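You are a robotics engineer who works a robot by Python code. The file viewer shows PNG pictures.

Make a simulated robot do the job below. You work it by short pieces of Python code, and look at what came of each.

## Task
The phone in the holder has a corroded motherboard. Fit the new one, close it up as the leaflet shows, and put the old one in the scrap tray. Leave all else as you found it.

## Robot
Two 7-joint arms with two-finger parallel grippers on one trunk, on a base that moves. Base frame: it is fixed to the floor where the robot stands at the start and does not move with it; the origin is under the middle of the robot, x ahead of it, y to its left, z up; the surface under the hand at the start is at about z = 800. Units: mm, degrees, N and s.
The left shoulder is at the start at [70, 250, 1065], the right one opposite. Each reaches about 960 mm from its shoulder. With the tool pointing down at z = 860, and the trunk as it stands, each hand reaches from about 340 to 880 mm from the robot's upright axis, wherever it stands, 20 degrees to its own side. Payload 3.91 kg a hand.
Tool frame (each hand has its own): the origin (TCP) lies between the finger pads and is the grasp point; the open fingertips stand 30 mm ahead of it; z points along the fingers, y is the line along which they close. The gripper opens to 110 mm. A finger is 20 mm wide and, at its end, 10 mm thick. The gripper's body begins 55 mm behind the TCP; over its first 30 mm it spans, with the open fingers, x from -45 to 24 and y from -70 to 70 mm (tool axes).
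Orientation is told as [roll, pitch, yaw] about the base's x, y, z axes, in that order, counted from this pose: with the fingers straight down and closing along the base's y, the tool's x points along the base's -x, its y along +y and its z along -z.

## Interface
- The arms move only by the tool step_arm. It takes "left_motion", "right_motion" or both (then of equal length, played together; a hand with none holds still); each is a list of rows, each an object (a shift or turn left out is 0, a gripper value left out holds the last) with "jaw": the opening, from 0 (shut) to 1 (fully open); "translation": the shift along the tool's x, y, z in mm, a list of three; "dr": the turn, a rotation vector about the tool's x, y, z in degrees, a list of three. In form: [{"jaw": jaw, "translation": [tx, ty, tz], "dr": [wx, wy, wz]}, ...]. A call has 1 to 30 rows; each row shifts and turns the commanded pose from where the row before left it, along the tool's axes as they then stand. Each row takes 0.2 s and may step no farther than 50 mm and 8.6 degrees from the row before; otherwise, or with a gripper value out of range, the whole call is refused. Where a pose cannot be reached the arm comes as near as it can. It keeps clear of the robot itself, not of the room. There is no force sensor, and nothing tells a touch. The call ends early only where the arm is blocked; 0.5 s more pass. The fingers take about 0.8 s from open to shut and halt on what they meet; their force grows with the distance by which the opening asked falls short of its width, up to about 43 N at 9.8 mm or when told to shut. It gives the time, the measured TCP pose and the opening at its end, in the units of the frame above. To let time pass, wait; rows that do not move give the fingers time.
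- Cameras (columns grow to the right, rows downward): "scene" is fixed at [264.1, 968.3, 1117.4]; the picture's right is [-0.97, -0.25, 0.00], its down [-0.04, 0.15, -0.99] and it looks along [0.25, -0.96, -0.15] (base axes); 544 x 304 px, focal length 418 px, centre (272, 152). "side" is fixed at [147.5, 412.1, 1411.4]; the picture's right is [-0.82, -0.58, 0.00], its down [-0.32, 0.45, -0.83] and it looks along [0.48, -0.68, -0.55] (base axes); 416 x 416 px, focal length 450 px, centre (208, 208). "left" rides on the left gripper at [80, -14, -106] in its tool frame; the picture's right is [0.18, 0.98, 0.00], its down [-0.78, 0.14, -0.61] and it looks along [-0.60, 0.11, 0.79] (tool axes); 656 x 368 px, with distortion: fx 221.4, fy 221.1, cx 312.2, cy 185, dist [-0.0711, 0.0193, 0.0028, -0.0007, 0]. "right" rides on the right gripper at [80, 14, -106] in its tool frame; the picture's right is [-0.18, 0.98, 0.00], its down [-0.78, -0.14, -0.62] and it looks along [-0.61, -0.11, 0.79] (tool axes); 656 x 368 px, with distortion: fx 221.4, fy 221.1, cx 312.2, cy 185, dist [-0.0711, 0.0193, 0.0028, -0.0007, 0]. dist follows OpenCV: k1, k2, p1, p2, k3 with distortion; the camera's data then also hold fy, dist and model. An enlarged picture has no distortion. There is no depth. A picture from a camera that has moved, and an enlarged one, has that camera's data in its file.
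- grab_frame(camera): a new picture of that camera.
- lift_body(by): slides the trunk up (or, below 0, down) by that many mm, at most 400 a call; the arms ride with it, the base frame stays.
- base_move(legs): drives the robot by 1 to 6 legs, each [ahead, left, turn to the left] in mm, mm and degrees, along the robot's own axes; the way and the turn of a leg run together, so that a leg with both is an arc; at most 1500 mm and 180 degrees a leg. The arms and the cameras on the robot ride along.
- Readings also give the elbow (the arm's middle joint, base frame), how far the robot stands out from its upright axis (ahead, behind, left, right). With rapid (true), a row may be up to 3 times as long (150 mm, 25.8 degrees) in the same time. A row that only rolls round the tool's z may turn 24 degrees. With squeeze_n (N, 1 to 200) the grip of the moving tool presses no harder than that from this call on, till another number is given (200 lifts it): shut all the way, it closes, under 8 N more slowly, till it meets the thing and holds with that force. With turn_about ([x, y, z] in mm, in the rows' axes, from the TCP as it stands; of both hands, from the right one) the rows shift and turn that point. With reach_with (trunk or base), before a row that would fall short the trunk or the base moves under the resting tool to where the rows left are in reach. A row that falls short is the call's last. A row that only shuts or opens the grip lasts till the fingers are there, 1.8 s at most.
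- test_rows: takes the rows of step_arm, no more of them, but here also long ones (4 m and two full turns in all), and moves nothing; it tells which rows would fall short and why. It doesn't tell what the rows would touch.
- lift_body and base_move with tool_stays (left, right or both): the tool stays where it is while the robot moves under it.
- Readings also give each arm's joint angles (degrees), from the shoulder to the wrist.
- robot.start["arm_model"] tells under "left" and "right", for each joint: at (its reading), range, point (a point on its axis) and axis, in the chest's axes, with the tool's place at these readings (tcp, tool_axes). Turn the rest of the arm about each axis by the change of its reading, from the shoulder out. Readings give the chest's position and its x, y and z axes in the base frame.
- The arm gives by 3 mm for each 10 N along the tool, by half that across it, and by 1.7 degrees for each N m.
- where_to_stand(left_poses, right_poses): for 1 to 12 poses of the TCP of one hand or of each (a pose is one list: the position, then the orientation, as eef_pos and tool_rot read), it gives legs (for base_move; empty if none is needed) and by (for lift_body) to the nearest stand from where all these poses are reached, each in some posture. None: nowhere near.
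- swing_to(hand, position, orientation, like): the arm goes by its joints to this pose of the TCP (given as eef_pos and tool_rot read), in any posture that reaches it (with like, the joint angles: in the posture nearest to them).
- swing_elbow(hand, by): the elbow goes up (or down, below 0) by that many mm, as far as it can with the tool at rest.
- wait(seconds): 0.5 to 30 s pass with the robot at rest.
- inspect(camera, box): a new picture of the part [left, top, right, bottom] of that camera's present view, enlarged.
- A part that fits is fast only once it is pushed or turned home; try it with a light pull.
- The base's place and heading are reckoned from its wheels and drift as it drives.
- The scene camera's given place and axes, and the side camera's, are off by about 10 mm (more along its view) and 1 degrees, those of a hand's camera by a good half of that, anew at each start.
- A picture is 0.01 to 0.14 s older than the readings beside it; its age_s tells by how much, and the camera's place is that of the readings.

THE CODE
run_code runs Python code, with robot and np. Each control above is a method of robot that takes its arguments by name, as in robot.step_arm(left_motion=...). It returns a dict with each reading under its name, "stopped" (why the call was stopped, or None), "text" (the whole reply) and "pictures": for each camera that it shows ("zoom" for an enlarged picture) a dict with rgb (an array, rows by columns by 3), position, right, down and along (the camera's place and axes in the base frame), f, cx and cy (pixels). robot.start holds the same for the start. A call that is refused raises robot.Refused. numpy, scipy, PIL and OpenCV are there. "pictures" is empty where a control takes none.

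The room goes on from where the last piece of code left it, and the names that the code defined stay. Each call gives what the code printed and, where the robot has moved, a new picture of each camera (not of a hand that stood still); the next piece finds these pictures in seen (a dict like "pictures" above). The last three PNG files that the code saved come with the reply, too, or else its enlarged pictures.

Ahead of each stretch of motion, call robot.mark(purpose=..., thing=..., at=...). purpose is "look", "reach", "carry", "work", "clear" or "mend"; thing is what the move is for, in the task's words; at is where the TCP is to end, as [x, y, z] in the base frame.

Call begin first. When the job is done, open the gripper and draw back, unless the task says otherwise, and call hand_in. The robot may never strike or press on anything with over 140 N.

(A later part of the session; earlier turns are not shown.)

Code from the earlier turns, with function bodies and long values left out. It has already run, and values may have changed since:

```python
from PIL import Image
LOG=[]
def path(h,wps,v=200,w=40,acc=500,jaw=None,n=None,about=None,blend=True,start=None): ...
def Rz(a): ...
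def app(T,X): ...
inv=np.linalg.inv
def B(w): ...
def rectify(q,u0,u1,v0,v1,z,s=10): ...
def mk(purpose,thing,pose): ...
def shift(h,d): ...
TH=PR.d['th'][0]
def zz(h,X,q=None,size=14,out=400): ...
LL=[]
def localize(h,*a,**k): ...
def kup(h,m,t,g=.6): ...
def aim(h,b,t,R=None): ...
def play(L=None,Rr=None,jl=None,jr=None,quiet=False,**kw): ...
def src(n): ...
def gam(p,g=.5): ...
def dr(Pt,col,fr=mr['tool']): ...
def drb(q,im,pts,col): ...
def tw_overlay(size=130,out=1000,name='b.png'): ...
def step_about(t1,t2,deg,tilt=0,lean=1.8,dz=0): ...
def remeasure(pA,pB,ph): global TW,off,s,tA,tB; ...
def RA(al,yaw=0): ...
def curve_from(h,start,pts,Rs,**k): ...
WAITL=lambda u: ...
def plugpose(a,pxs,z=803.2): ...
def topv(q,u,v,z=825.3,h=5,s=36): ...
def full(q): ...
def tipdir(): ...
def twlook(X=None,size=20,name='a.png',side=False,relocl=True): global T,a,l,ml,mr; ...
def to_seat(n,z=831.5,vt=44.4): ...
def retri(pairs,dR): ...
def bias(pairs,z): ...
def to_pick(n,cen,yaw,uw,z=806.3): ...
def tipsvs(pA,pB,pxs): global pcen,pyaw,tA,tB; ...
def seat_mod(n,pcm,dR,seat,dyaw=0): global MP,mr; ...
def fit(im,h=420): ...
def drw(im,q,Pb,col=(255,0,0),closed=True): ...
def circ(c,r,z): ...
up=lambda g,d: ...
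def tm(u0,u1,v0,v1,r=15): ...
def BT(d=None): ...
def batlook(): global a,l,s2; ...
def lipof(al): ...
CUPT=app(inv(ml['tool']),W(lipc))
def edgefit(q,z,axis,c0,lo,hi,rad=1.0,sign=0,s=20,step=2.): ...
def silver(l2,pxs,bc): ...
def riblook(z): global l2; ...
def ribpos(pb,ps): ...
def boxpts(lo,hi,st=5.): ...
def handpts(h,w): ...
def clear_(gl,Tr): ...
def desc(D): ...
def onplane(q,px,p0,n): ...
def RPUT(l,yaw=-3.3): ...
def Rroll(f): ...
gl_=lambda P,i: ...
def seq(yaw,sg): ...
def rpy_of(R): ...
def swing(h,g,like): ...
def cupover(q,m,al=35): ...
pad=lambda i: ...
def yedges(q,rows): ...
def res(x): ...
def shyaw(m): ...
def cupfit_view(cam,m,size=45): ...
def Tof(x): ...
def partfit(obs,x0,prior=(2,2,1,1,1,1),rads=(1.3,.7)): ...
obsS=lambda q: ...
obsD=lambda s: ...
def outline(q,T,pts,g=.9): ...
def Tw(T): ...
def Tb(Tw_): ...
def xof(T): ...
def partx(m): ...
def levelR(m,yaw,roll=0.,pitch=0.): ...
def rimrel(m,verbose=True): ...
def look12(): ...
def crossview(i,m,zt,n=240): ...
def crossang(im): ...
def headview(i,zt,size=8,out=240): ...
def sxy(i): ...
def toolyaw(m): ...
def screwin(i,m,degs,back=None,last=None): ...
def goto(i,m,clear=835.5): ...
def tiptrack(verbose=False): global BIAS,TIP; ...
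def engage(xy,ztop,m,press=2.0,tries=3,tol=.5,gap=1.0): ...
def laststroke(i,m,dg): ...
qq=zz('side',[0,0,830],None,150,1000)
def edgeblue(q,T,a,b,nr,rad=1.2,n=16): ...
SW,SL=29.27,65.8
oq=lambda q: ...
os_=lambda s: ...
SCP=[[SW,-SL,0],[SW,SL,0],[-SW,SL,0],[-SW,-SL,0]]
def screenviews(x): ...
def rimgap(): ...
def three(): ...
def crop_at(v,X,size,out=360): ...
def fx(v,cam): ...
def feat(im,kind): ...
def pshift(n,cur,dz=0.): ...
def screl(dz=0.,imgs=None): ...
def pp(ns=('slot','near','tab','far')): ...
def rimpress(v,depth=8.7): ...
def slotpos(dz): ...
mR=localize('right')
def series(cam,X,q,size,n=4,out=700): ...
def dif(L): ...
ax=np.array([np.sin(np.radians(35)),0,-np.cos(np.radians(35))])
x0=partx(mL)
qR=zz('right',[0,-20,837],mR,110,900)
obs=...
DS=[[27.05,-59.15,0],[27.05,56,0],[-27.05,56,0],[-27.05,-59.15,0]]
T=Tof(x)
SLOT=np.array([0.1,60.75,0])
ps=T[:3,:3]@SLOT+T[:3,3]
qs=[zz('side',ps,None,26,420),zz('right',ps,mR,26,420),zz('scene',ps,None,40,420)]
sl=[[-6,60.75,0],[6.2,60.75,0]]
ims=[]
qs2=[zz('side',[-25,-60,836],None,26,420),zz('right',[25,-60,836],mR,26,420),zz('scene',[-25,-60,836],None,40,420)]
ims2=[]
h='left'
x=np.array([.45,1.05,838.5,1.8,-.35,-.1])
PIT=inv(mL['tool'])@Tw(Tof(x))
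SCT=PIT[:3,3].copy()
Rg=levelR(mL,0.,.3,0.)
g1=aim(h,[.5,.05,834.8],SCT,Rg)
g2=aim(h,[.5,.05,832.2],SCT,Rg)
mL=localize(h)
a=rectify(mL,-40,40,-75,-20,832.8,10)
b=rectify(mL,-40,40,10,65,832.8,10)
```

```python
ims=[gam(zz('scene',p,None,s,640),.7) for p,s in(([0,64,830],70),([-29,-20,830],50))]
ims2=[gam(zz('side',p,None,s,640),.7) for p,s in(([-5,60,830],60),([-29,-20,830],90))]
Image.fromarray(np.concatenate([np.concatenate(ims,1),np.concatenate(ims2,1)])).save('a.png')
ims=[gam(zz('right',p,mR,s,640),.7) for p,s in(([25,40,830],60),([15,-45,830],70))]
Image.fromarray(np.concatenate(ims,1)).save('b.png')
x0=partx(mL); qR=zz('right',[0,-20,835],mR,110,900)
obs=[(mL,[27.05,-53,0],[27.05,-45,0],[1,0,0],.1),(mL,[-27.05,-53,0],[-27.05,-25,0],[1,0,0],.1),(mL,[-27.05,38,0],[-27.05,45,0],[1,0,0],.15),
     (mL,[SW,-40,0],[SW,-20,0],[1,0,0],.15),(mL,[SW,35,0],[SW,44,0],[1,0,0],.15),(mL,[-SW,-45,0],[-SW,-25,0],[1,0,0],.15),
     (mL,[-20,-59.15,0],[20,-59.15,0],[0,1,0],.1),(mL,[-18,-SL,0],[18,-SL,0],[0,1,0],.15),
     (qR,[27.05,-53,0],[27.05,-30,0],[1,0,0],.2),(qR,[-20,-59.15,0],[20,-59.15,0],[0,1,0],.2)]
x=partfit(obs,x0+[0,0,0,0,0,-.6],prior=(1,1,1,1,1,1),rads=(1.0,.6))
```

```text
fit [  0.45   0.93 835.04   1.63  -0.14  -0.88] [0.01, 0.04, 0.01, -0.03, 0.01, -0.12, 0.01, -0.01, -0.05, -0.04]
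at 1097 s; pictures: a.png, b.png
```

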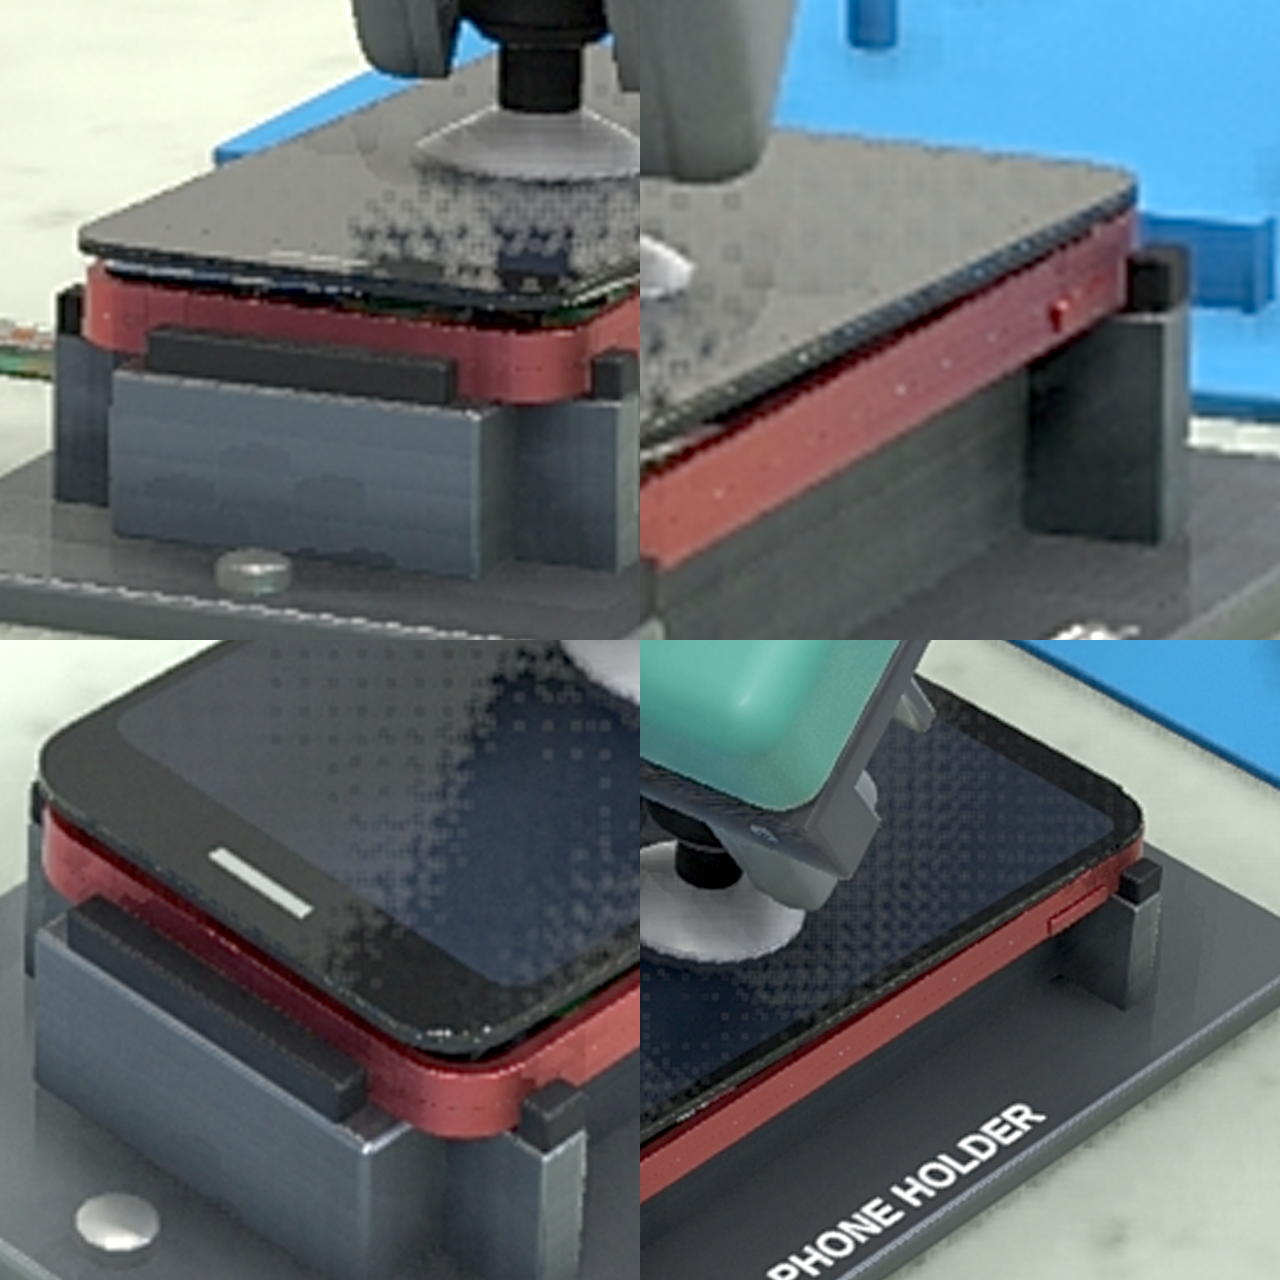

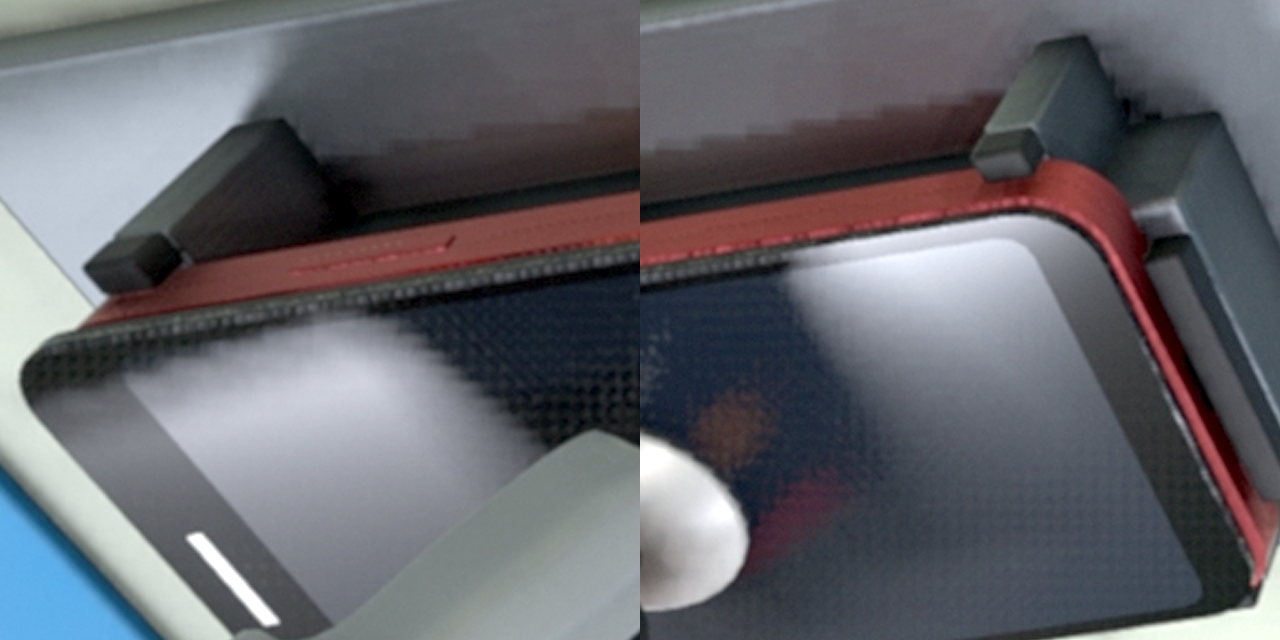

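```python
def avg(cam,p,q,s,out,n=4):
    qs=[zz(cam,p,q,s,out) for _ in range(n)]; o=dict(qs[0]); o['rgb']=np.mean([k['rgb'] for k in qs],0).astype(np.uint8); return o
a=avg('scene',[-5,64,830],None,75,1300,3); im=gam(a,.5)[480:820]
b=avg('scene',[-29,30,830],None,40,1300,3); im2=gam(b,.5)[350:950]
Image.fromarray(np.concatenate([im,im2])).save('a.png')
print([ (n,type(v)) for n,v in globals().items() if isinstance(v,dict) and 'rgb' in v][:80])
print(len(LOG)); print(LOG[-1] if len(str(LOG[-1]))<600 else str(LOG[-1])[:600])
for l in LL[-40:]:
    if l[0]=='left': print(round(l[1],1),B(app(l[4],CUPT)).round(2),(B(app(l[4],CUPT))-B(l[2]+l[3]@CUPT)).round(2),(Rz(-TH)@l[4][:3,:3]@ax*57.3).round(1)[:2])
```

```text
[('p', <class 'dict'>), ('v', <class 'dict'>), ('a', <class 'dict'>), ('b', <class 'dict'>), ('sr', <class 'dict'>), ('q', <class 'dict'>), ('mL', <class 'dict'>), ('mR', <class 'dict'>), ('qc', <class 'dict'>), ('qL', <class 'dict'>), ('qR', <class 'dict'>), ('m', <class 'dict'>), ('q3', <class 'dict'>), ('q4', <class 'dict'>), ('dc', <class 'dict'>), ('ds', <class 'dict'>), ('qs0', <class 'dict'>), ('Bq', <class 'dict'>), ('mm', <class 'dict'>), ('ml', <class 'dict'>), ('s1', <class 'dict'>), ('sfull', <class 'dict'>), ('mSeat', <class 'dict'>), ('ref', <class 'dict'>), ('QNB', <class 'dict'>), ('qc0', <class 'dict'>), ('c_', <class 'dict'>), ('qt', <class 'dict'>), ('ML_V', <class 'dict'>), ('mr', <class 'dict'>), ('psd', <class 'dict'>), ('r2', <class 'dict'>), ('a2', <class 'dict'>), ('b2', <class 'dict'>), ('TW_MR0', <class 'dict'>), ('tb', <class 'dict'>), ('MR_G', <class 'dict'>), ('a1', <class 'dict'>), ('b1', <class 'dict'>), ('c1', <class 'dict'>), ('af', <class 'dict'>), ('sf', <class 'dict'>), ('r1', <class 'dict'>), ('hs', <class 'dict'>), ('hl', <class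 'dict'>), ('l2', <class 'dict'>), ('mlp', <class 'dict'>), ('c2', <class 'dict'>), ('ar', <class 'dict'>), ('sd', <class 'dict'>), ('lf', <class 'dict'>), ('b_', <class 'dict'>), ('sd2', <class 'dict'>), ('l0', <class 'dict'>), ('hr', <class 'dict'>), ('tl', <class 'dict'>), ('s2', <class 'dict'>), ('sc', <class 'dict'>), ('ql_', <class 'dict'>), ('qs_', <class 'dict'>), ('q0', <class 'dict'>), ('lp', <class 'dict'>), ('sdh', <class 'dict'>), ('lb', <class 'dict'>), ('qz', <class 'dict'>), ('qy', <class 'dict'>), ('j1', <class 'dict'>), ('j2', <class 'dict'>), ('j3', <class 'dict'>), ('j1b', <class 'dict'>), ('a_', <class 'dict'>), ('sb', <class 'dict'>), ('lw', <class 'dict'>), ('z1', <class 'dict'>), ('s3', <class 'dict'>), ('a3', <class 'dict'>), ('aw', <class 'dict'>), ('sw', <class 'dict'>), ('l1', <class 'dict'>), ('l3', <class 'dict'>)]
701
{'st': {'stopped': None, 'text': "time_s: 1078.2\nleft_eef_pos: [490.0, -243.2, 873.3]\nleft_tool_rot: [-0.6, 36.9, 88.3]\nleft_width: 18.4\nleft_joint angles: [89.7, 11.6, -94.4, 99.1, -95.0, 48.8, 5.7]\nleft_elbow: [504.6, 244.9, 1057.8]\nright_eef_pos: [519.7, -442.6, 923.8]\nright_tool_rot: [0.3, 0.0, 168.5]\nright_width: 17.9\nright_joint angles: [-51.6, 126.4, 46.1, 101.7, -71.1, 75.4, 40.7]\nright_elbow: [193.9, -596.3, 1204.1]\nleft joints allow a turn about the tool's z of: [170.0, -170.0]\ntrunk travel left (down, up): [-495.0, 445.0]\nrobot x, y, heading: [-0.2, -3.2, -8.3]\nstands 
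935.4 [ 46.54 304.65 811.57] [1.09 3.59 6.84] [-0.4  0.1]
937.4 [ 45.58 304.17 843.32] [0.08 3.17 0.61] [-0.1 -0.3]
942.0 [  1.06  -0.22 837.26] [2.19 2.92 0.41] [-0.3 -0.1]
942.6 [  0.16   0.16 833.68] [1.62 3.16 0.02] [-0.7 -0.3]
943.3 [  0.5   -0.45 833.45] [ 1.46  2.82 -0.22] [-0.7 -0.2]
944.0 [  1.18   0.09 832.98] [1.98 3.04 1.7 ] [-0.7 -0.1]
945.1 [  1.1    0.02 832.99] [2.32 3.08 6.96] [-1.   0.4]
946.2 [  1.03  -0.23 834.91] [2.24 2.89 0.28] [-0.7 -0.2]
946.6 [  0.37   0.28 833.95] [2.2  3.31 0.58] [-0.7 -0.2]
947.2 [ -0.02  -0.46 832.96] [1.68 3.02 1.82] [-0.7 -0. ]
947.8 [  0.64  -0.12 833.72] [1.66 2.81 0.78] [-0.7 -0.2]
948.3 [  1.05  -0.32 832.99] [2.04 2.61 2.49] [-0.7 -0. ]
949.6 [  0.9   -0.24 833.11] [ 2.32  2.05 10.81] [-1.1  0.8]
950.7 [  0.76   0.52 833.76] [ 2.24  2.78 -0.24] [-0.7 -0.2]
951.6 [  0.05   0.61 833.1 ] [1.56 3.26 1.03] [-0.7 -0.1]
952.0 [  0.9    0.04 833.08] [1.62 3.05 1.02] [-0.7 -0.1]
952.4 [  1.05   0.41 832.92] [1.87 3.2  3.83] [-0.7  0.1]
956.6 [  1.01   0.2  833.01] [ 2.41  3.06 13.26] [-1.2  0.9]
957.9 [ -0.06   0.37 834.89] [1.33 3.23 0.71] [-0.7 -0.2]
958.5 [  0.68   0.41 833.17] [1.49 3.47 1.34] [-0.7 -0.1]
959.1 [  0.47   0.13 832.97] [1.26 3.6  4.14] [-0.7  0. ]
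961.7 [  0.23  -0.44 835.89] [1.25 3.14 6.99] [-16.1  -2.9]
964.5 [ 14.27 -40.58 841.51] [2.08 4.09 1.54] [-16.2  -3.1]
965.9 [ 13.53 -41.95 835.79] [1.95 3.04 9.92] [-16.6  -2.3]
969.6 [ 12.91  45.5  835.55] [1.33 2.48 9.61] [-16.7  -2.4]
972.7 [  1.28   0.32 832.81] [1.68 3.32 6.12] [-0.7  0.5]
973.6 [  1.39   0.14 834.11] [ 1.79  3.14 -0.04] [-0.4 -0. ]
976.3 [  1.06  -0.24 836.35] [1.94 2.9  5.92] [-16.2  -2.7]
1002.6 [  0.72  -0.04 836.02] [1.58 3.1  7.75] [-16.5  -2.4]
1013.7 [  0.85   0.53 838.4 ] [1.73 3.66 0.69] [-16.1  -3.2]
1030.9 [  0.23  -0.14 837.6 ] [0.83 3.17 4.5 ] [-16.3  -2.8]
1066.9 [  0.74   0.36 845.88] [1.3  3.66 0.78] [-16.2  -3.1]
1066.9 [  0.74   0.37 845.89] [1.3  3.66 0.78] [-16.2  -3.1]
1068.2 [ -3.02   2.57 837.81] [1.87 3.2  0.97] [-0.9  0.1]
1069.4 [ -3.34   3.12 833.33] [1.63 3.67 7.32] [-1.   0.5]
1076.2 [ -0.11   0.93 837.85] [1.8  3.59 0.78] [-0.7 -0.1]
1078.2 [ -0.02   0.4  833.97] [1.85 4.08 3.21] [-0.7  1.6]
at 1103 s; pictures: a.png
```

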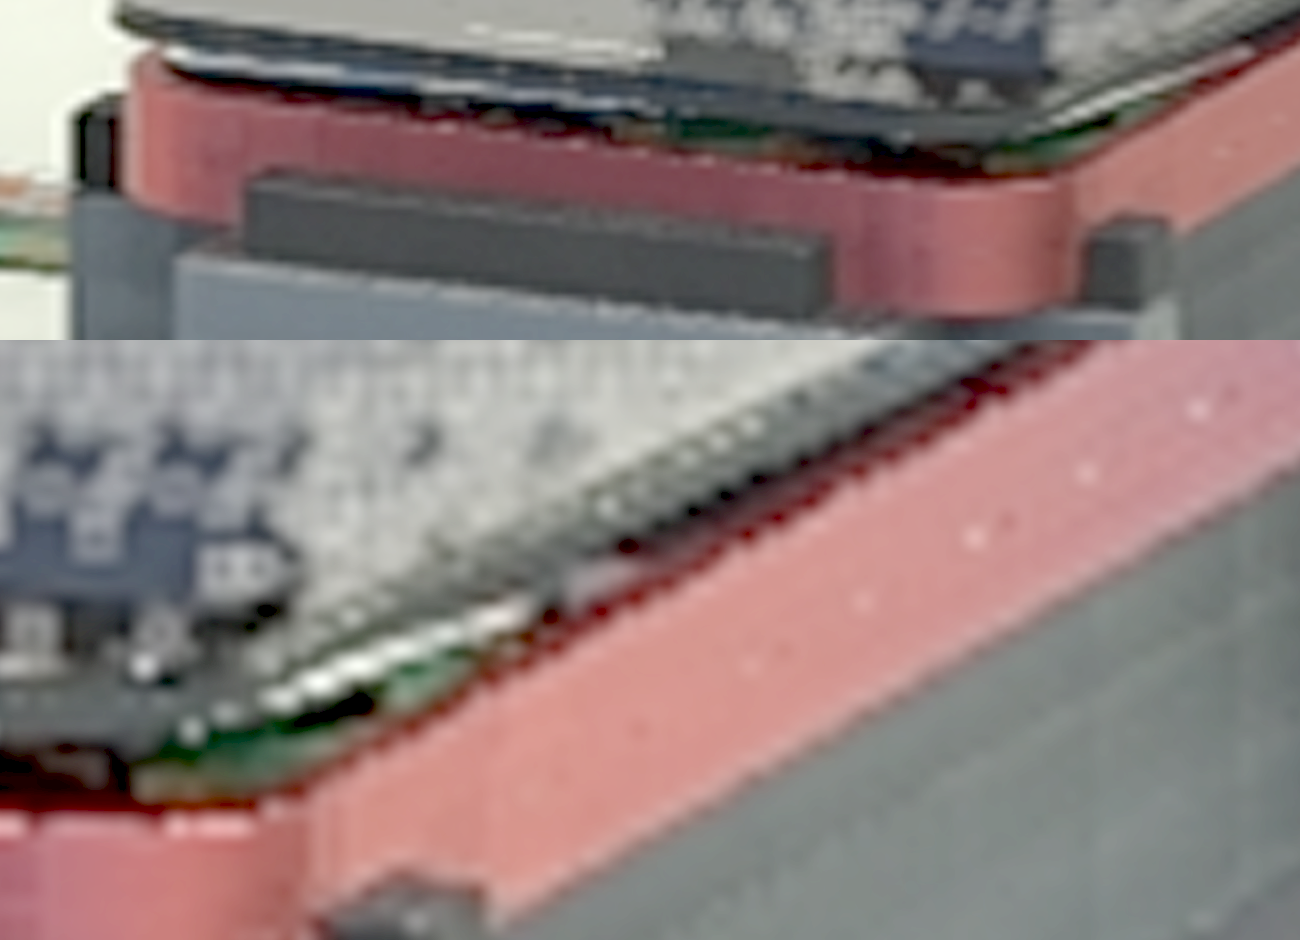

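```python
h='left'
g1=shift(h,[0,0,12]); g2=(up(g1,[0,0,24]),g1[1])
mk('mend','screen',g2)
play(L=path(h,[g1,g2],v=40,acc=120))
ims=[gam(zz('scene',[0,45,830],None,70,640),.6),gam(zz('side',[0,42,830],None,70,640),.7)]
ims2=[gam(zz('right',[0,42,830],mR,70,640),.7),gam(zz('right',[0,-40,830],mR,80,640),.7)]
Image.fromarray(np.concatenate([np.concatenate(ims,1),np.concatenate(ims2,1)])).save('a.png')
```

```text
left t 1104.9 pos [ 489.5 -242.5  907. ] rot [-0.4, 36.5, 88.4] w 18.3 err [-0.4 -0.5 -0.6] [ 0.03 -0.13  0.08] q [92.3, 11.6, -92.0, 99.3, -91.8, 51.7, 5.5]
at 1105 s; pictures: scene, left, side, a.png
```

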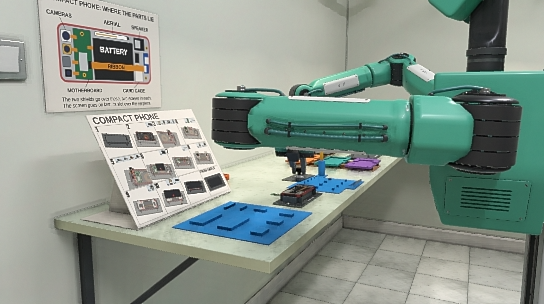

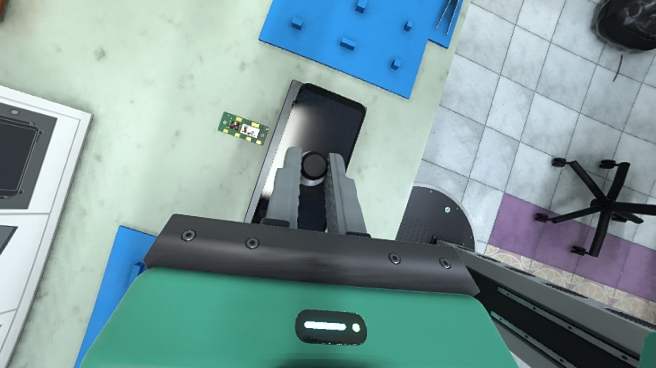

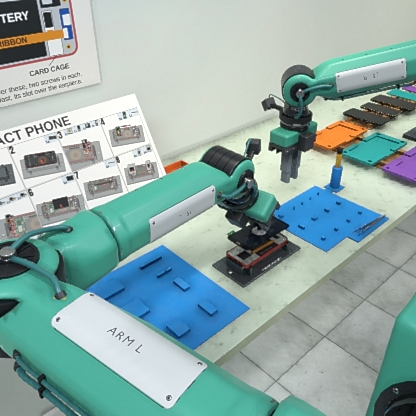

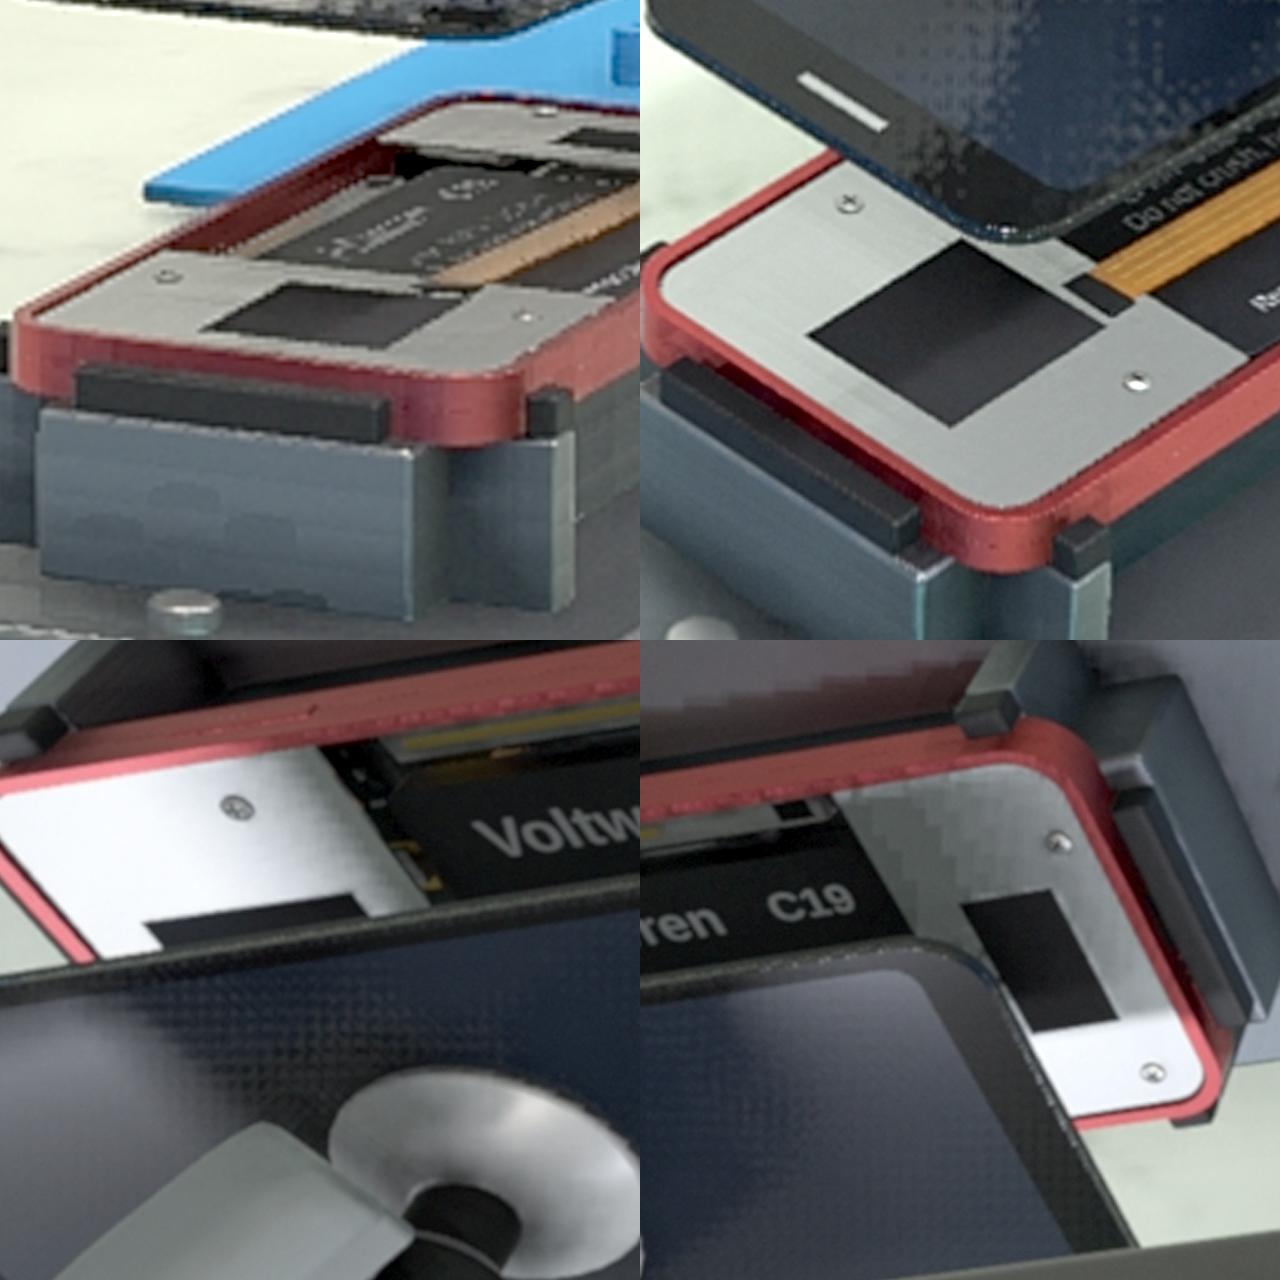

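```python
h='left'
mL=localize(h); x0=partx(mL); print(x0.round(2), B(app(mL['tool'],CUPT)).round(2))
z=x0[2]
a=rectify(mL,-40,40,-75,-20,z,10); b=rectify(mL,-40,40,10,65,z,10)
Image.fromarray(np.concatenate([gam(dict(rgb=b),.7),gam(dict(rgb=a),.7)],1)).save('a.png')
T=Tof(x0); ims=[]
for q in (zz('scene',[0,30,z],None,110,640),zz('side',[0,0,z],None,150,640)):
    im=outline(q,T,DS); drw(im,q,np.array(SCP)@T[:3,:3].T+T[:3,3],(0,255,0)); ims.append(im)
Image.fromarray(np.concatenate(ims,1)).save('b.png')
```

```text
left loc n 13 0 68 med 0.08 None 0.09 sd 0.08 B [ -3.02  14.08 907.75] -cmd [1.58 3.17 0.11] [ 0.19 -0.07  0.41]
[  0.41  -0.23 867.43   0.44  -0.22  -0.08] [ -0.15  -0.36 866.79]
at 1105 s; pictures: a.png, b.png
```

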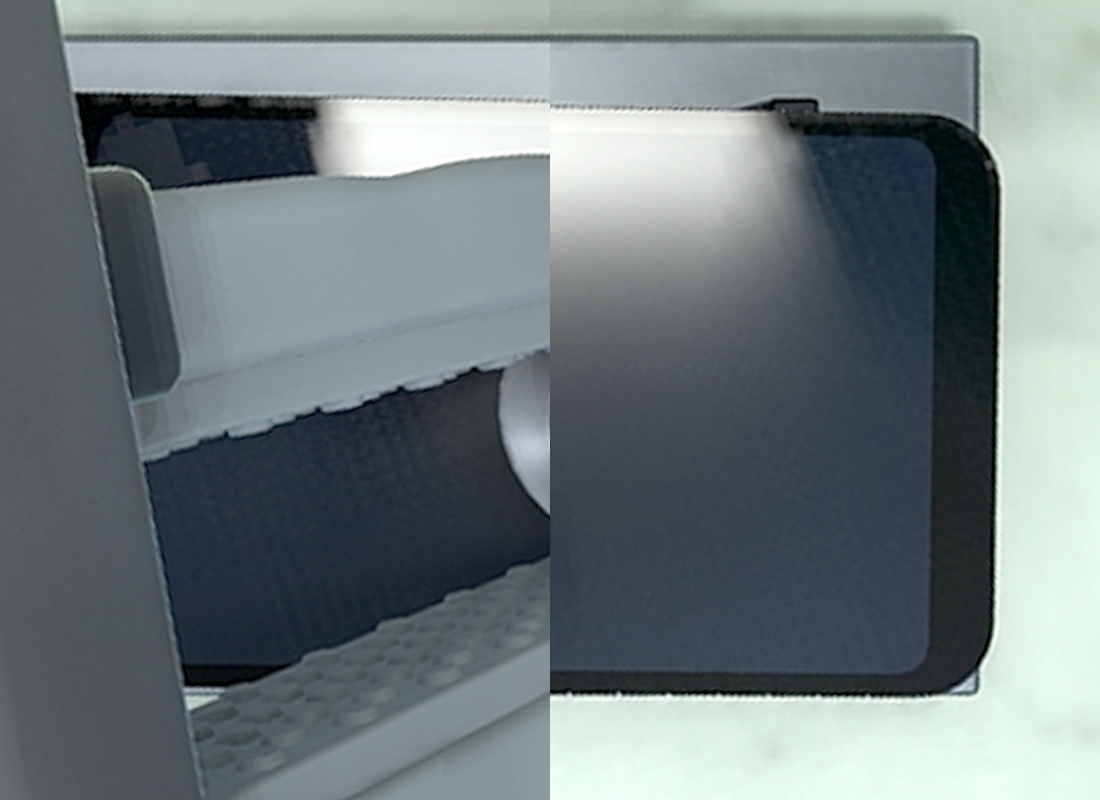

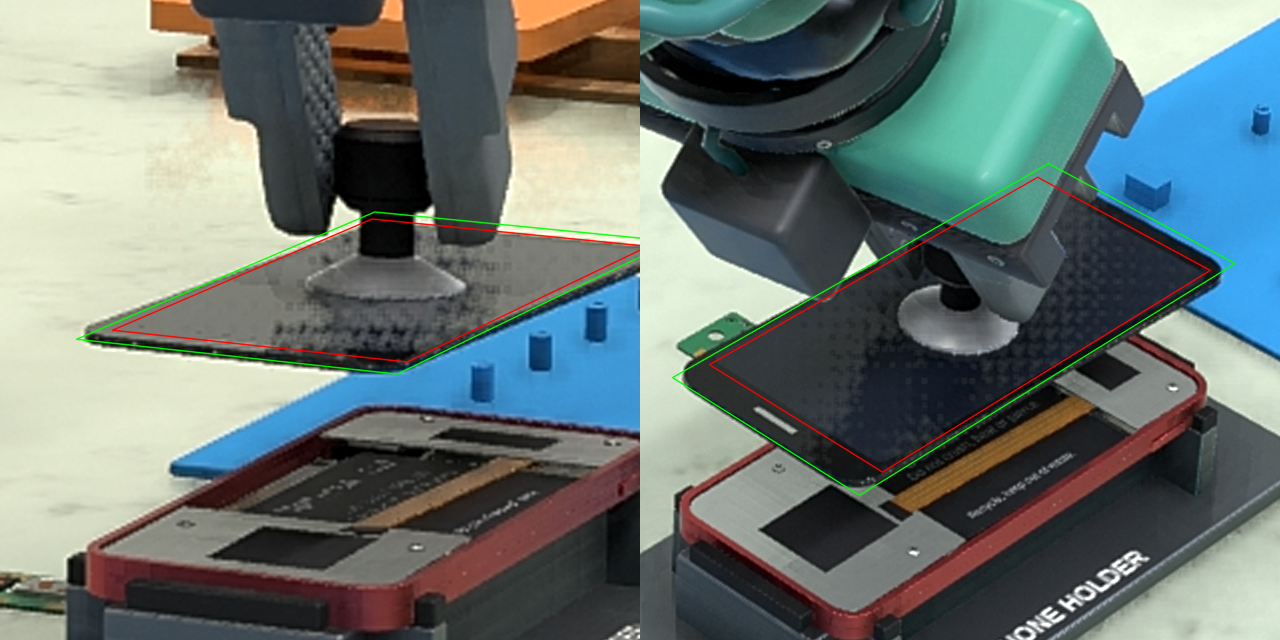

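```python
import types
names=list(globals().keys())
out=[]
for n in names[-420:]:
    v=globals()[n]
    if isinstance(v,types.FunctionType): out.append(n+'()')
    elif isinstance(v,dict) and 'rgb' in v: out.append(f"{n}<pic{v['rgb'].shape[:2]} {v.get('cam','')}>")
    elif isinstance(v,np.ndarray) and v.size<=6: out.append(f"{n}={v.round(2).tolist()}")
    elif isinstance(v,(int,float)): out.append(f"{n}={round(v,2)}")
    elif isinstance(v,dict): out.append(f"{n}{{{','.join(map(str,list(v)[:6]))}}}")
    else: out.append(f"{n}:{type(v).__name__}")
print('; '.join(out))
import os; print(len(os.listdir('.')))
```

```text
psi=-25; gh:tuple; RR:ndarray; ql:ndarray; el=0.0; er=0.0; hoposes(); gm=30; yR=[0.0, -0.87, -0.5]; G_H=[70.0, -50.0, 895.0]; t_h=[0.41, 0.39, -0.83]; n_h=[0.0, -0.91, -0.42]; gw:tuple; l0<pic(760, 760) left>; ft=[0.0, 0.0, 30.0]; ftip0=[493.38, -247.01, 830.88]; mids:list; pt:ndarray; TL0:ndarray; gH:tuple; CONT=[1.0, 0.0, 30.0]; AXP=[-3.6, 0.0, 30.0]; right_goal(); gpre:tuple; Hn=[50.88, -68.15, 933.91]; hr<pic(600, 600) right>; h1=[-18.72, 76.37, 938.84]; h2=[-18.91, 84.91, 935.86]; hinge=[50.91, -67.35, 932.78]; tipB=[93.85, -26.44, 845.54]; t_m=[0.41, 0.39, -0.83]; b_m=[0.91, -0.24, 0.34]; n_m=[-0.07, -0.89, -0.45]; n_u=[-0.03, -0.9, -0.44]; gR:tuple; a0:ndarray; tl<pic(500, 500) left>; hh:str; L=105.05; s_contact(); gpreL:tuple; gL:tuple; b0:tuple; PHn=[0.22, -0.3, -0.03]; r0:ndarray; Xq=[22.6, -141.5, 803.0]; tw_state(); AXN=[-1.39, 0.0, 30.0]; g_:tuple; off=[0.39, 0.88, 83.86]; s2<pic(600, 600) side>; e_=[-0.37, 0.53, 0.0]; eAB=[-0.82, -0.57, 0.0]; yaw_of(); ftip(); stance(); tw_angle(); set_angle(); CAM2_PARK:tuple; CAM1_PARK:tuple; tm(); TWn=[28.49, 0.55, 107.48]; R_before:ndarray; EAR_PARK:list; Xc=[-19.36, 44.64, 892.86]; n_=[0.94, 0.0, -0.35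]; sc<pic(900, 900) scene>; HEEL=[-18.81, 80.64, 937.35]; cpos=[16.88, 88.42, 972.17]; drb(); TIPM=[-18.9, 42.7, 825.6]; dT_=[-0.0, 0.32, 0.95]; LEAN=18.8; Cc=[-19.01, 68.84, 902.39]; tw_overlay(); step_about(); remeasure(); CAM3_PARK:list; qL_:ndarray; hh_=700; ww_=700; dist=365.62; M=[[1.47, 0.0, -3080.2], [0.0, 1.47, -1017.22]]; p_=[270.21, 319.14]; ql_<pic(373, 656) left>; qs_<pic(416, 416) side>; RA(); KNOB=[0.0, 0.0, 23.5]; RC:ndarray; gcup:tuple; curve_from(); ct_=[-9.63, 337.83, 830.78]; cb_=[-9.75, 337.67, 801.78]; CUP_HOME2{cmd,T,cup,CUPT}; BAT=[-4.0, -18.5]; ZBAT=828.5; BAT_IN{R,S,L}; BAT_POSE{T,cmd,CUPT}; BAT_UP{T,R,S}; BREST=[-39.4, 318.2]; BAT_REST{T,cmd,L}; CAN:ndarray; FT=[0.0, 0.0, 30.0]; CANC=[-7.2, 36.65]; yaw=20; q0<pic(373, 656) left>; OLD_IN{T,L}; OLDP=[70.0, -22.0]; EARC=[-21.48, -140.37, 803.17]; OLD_PARK{T,L}; NEWC=[16.9, 217.16]; cn:ndarray; hA=[2.36, 216.68, 802.07]; hB=[45.99, 216.92, 802.07]; f_=[16.76, 217.03, 803.9]; yb=-0.04; HA=[14.6, -0.18, 32.82]; HBt=[-28.5, -0.17, 32.67]; BD=[-6.95, -0.18, 32.75]; BOSS=[[-21.5, 36.62], [21.52, 36.62]]; tgt:list; z_=6.12; lp<pic(1000, 1000) left>; CORN=[-10.0, 0.0, 31.5]; RP:ndarray; WAITL(); lows:list; pc=[-157.18, 78.35, 2.0]; plugpose(); pcen=[-30.77, -197.52, 804.79]; pyaw=0.74; sdh<pic(600, 600) side>; PADS{cam1,cam2,ear,cam3}; tg_=[-41.66, -139.98, 804.2]; topv(); ln:str; full(); lb<pic(1000, 1000) left>; qz<pic(785, 983) scene>; qy<pic(1362, 1116) side>; j1<pic(640, 640) right>; j2<pic(500, 500) left>; j3<pic(500, 500) side>; y=365; Xe:list; EP:ndarray; EB:ndarray; j1b<pic(500, 500) right>; prev:NoneType; ps_{stopped,text,time_s,left_eef_pos,left_tool_rot,left_width}; dw=2.8; mv=0.0; mo=0.0; bc=[-10.57, 28.56, 831.52]; byaw=58.78; ax_=[-0.87, 0.49, 0.0]; tipdir(); wd_=[0.49, 0.87, 0.0]; to_seat();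 SEAT{cam1,cam2,ear,cam3}; bf=[[-2.0, 52.35, 833.97], [-12.45, 52.19, 834.12]]; retri(); dR=[0.27, 0.0, 0.0]; MP=[46.88, -1.03, 95.95]; MB_=[39.65, 0.16, 100.19]; x1=997; y0=85.68; y1=490; Rn:ndarray; BC=[38.79, 0.2, 100.69]; zb=2.16; bias(); a_<pic(640, 640) right>; to_pick(); c3=[-41.71, -139.85, 803.17]; tt=[-31.29, -197.71, 804.98]; tipsvs(); rel:list; seat_mod(); prs:list; dR2=[-0.02, 0.31, 0.0]; sk:ndarray; pcm=[16.41, 44.08, 833.41]; nm:str; fit(); sb<pic(900, 900) side>; drw(); circ(); PR_:list; kc=[-39.83, 318.33, 843.37]; CUPT_OLD=[-12.26, 0.0, 42.48]; BG{T,L}; now:ndarray; lw<pic(700, 700) left>; cu=[-4.56, -20.5, 836.62]; Bm:ndarray; d1=[-0.1, 0.22, 0.0]; dph=[-0.16, 0.1]; BATT=[-3.46, -19.29]; linecache:module; L_:list; batlook(); z1<pic(400, 400) left>; base2:tuple; Tn:ndarray; KNOBT=[0.34, 0.0, 25.01]; lipof(); f1:tuple; f2:tuple; G60:tuple; s3<pic(700, 700) side>; a3<pic(700, 700) right>; s2_:tuple; kt=[-1.89, -16.87, 858.3]; lc=[-3.27, -18.38, 829.95]; D60=[0.5, 0.87]; R60:ndarray; lipc=[-3.3, -18.41, 829.38]; Rt:ndarray; aw<pic(1000, 1000) right>; sw<pic(700, 700) scene>; edgefit(); l1<pic(1200, 1200) left>; l3<pic(1000, 1000) left>; RW:ndarray; pp(); lr<pic(1300, 1300) left>; bl:ndarray; ryaw=1.05; dl:ndarray; RIBR:ndarray; Rr_:ndarray; silver(); sc_=[-10.08, -56.69, 830.97]; riblook(); ribpos(); cKDTree:type; boxpts(); handpts(); HR{fing,body,cam,tw}; HL{fing,body,cam,cup}; clear_(); LIPB=[-23.87, 0.0, 33.69]; low=814.35; desc(); onplane(); Tt:ndarray; pt_=[485.8, -222.52, 831.43]; TW2=[52.71, 0.0, 105.92]; x_=-1.39; SHP=[-33.9, 255.6]; RPUT(); Rroll(); N=38; gl_(); pl__:tuple; am{at,range,point,axis,slides,tcp}; fr=0.65; R_:ndarray; seq(); RS:ndarray; cl=16; st0{left,right}; act:list; q1:ndarray; q0_:ndarray; Tq:ndarray; J:ndarray; rpy_of(); swing();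 actL:list; dRot:ndarray; RSc:ndarray; PR2:list; cupover(); pad(); bot:ndarray; idx:list; last=161; keep:list; cs<pic(630, 420) side>; im1:ndarray; im2:ndarray; yedges(); Z0=[0.0, 0.0, 0.0]; DRV_HOME2{T,cmd}; cb=[45.58, 304.17, 843.32]; sS<pic(416, 416) side>; X1=[473.53, -7.5, 826.9]; X2=[481.5, 2.75, 827.27]; X3=[473.82, -7.39, 826.44]; SHT=[-7.83, 7.54, 45.05]; SHU=[0.15, -0.98, 0.11]; SHN=[0.57, 0.0, -0.82]; R1:ndarray; z3<pic(400, 400) left>; z4<pic(400, 400) left>; b3=[21.93, 36.78, 829.29]; b4=[-21.2, 36.81, 829.29]; shyaw(); TG=[0.4, 36.6]; ph=[-0.16, 0.07, -0.03]; RSH:ndarray; dirn=[-0.98, -0.19]; cupfit_view(); qsm<pic(900, 900) side>; R2:ndarray; mP<pic(1180, 2099) left>; edgepts(); Tof(); partfit(); HW=27.28; DS:list; obsS(); obsD(); outline(); SMP:list; Tw(); Tb(); xof(); PIT:ndarray; SMT=[-1.34, 5.82, 49.46]; partx(); levelR(); R3:ndarray; rimrel(); x2=[0.32, -63.92, 833.51, 0.18, -0.33, -0.09]; x3=[0.44, -63.88, 834.26, -1.52, -0.12, 0.3]; z2<pic(400, 400) side>; i1:ndarray; i2:ndarray; look12(); RSH2:ndarray; qa<pic(800, 800) left>; qb<pic(800, 800) side>; TRAYV:tuple; OBV<pic(700, 700) left>; RSC:ndarray; RV:ndarray; zw<pic(280, 280) right>; crossview(); crossang(); headview(); cv:ndarray; hv:ndarray; Rv:ndarray; cv2_:ndarray; OFS{1,2,3,4}; sxy(); dg=334.7; toolyaw(); screwin(); rows:list; pm=[493.1, -319.0, 922.9]; mm_=[13.29, -63.45, 829.97]; goto(); WOFF{2,4,3}; ca:tuple; laststroke(); qq<pic(1000, 1000) side>; R4:ndarray; R180:ndarray; edgepts0(); edgeblue(); SW=29.27; SL=65.8; oq(); os_(); Tr:ndarray; SCP:list; SCT=[-12.05, -0.58, 41.19]; R5:ndarray; R6:ndarray; screenviews(); rimgap(); PRESSED:list; bef:list; aft:list; os:module; glob:module; fs:list; TGS=[0.5, 0.35]; three(); tiles:list; c_n:str; crop_at(); fx(); F0s<pic(1596, 2190) side>; F0c<pic(708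, 1369) scene>; o1<pic(480, 480) scene>; o2<pic(480, 480) side>; o3<pic(480, 480) side>; n3<pic(480, 480) side>; p1<pic(725, 937) scene>; row0:list; sz=14; feat(); PATCH{slot,far,tab,near}; pshift(); screl(); cur<pic(280, 280) side>; RSN:ndarray; BASE:tuple; RTL:ndarray; AB=[-12.3, 14.0, 41.57]; rimpress(); e0:list; g3:tuple; g4:tuple; slotpos(); k_:str; series(); Bs:list; Cr:list; dif(); Rg:ndarray; SLOT=[0.1, 60.75, 0.0]; qs2:list; ims2:list; avg()
22
at 1105 s; pictures: none, as the robot has not moved
```

```python
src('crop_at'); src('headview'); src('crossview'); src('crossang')
now=avg('side',[0,42,830],None,70,640,3)
old=crop_at(qq,[0,42,830],70,640)
now2=avg('side',[0,-50,830],None,70,640,3); old2=crop_at(qq,[0,-50,830],70,640)
Image.fromarray(np.concatenate([np.concatenate([gam(old,.8),gam(now,.8)],1),np.concatenate([gam(old2,.8),gam(now2,.8)],1)])).save('a.png')
print(os.listdir('.'))
```

```text
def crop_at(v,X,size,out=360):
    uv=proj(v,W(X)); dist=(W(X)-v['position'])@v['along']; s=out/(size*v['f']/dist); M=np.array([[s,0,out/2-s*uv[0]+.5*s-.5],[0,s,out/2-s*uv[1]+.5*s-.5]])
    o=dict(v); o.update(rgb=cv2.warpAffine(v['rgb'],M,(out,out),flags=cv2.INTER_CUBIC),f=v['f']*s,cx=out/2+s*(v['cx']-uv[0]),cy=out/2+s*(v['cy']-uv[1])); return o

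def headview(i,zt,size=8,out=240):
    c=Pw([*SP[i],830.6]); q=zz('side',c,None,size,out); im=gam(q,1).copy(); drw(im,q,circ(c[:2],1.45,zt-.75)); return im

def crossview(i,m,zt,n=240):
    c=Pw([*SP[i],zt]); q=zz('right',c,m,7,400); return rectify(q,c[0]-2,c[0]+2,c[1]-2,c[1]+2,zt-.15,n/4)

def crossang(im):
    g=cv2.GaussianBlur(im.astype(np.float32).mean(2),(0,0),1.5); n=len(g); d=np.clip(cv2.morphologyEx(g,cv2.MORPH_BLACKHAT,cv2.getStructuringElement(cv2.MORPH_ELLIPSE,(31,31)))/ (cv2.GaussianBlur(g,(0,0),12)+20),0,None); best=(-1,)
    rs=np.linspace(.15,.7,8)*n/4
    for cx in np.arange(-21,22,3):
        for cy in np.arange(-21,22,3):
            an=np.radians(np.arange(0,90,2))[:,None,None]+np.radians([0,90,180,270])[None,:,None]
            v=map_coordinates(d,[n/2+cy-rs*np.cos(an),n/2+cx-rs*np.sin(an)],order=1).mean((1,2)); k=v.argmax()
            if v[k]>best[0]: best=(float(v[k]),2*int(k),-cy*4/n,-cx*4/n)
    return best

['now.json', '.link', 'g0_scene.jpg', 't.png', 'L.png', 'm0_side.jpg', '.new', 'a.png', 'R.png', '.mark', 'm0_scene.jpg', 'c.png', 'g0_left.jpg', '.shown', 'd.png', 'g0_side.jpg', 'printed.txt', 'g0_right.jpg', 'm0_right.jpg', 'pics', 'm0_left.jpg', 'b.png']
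at 1105 s; pictures: a.png
```

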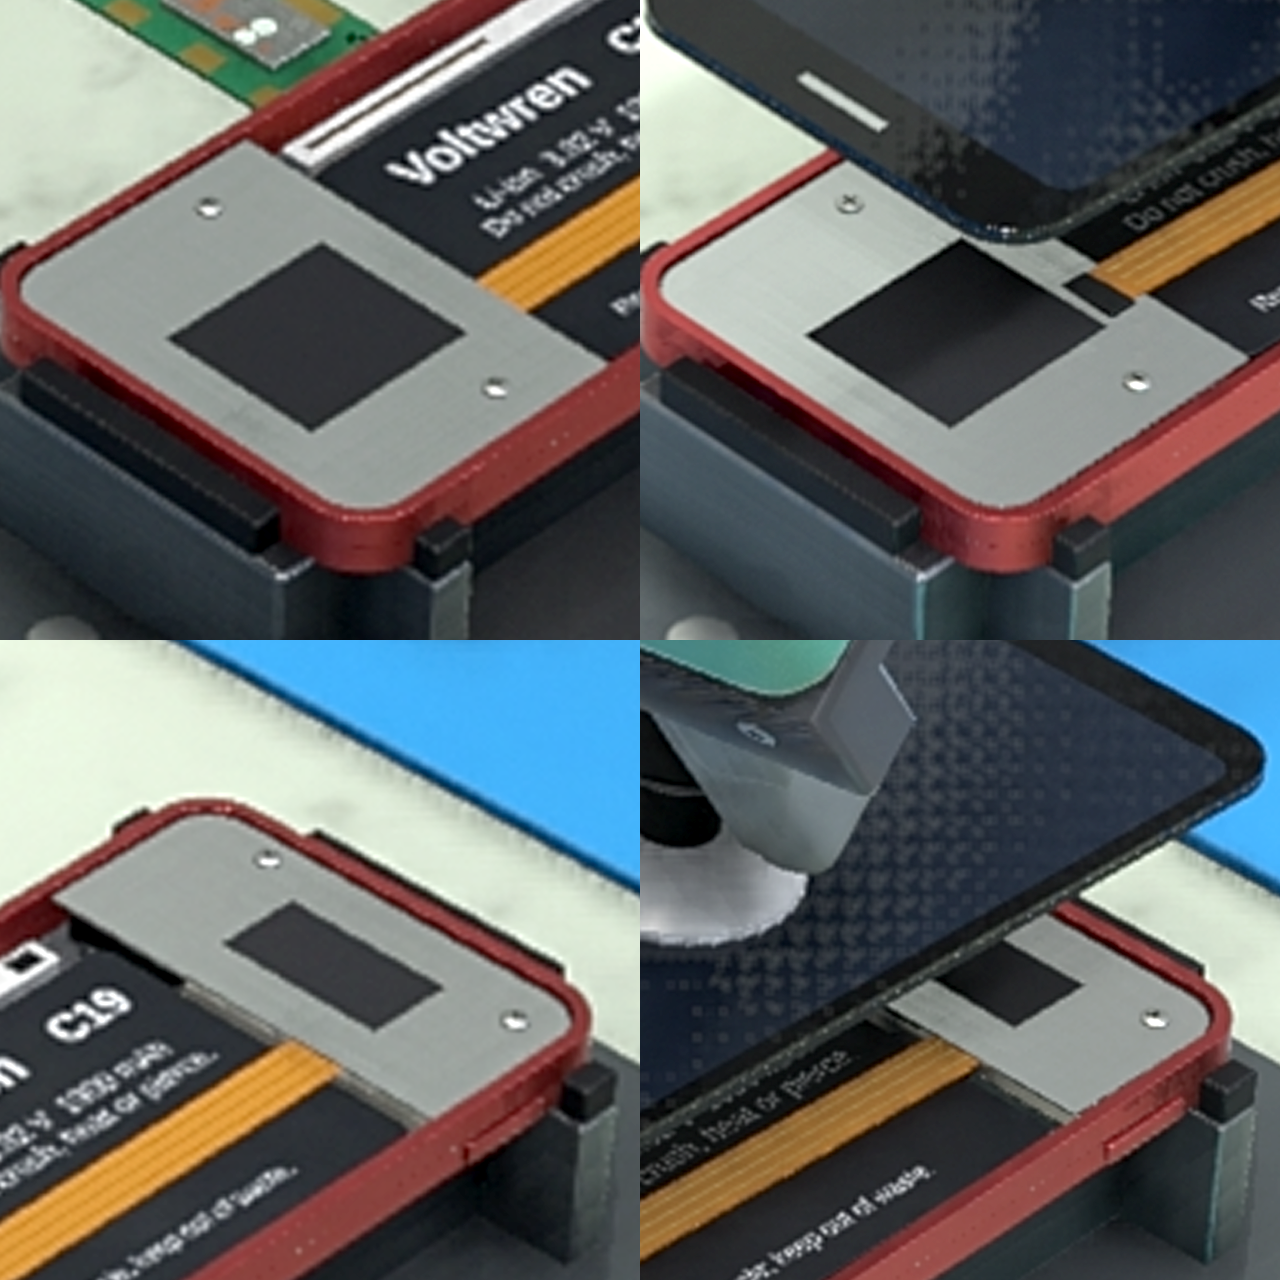

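```python
a=avg('side',[-10,31,830],None,28,640,3); b=avg('scene',[-10,31,830],None,36,640,3)
c=avg('scene',[-10,-30,829],None,45,640,3); d=avg('side',[-10,-36,829],None,36,640,3)
Image.fromarray(np.concatenate([np.concatenate([gam(a,.7),gam(b,.7)],1),np.concatenate([gam(d,.7),gam(c,.7)],1)])).save('a.png')
fs=sorted(os.listdir('pics')); print(len(fs),fs[:5],fs[-5:])
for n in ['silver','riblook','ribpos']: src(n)
```

```text
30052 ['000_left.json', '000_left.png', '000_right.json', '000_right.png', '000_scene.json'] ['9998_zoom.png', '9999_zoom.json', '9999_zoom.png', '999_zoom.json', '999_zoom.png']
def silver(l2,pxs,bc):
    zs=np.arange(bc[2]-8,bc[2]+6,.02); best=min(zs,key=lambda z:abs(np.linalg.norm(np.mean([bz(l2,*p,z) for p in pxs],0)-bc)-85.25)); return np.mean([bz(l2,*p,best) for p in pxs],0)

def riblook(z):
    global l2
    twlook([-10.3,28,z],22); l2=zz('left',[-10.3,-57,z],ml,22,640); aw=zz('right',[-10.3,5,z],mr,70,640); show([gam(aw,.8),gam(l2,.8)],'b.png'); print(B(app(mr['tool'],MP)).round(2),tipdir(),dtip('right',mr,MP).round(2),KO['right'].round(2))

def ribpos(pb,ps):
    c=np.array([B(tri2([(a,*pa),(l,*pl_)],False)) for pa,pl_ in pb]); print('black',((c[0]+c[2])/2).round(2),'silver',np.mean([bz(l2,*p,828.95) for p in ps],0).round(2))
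at 1105 s; pictures: a.png
```

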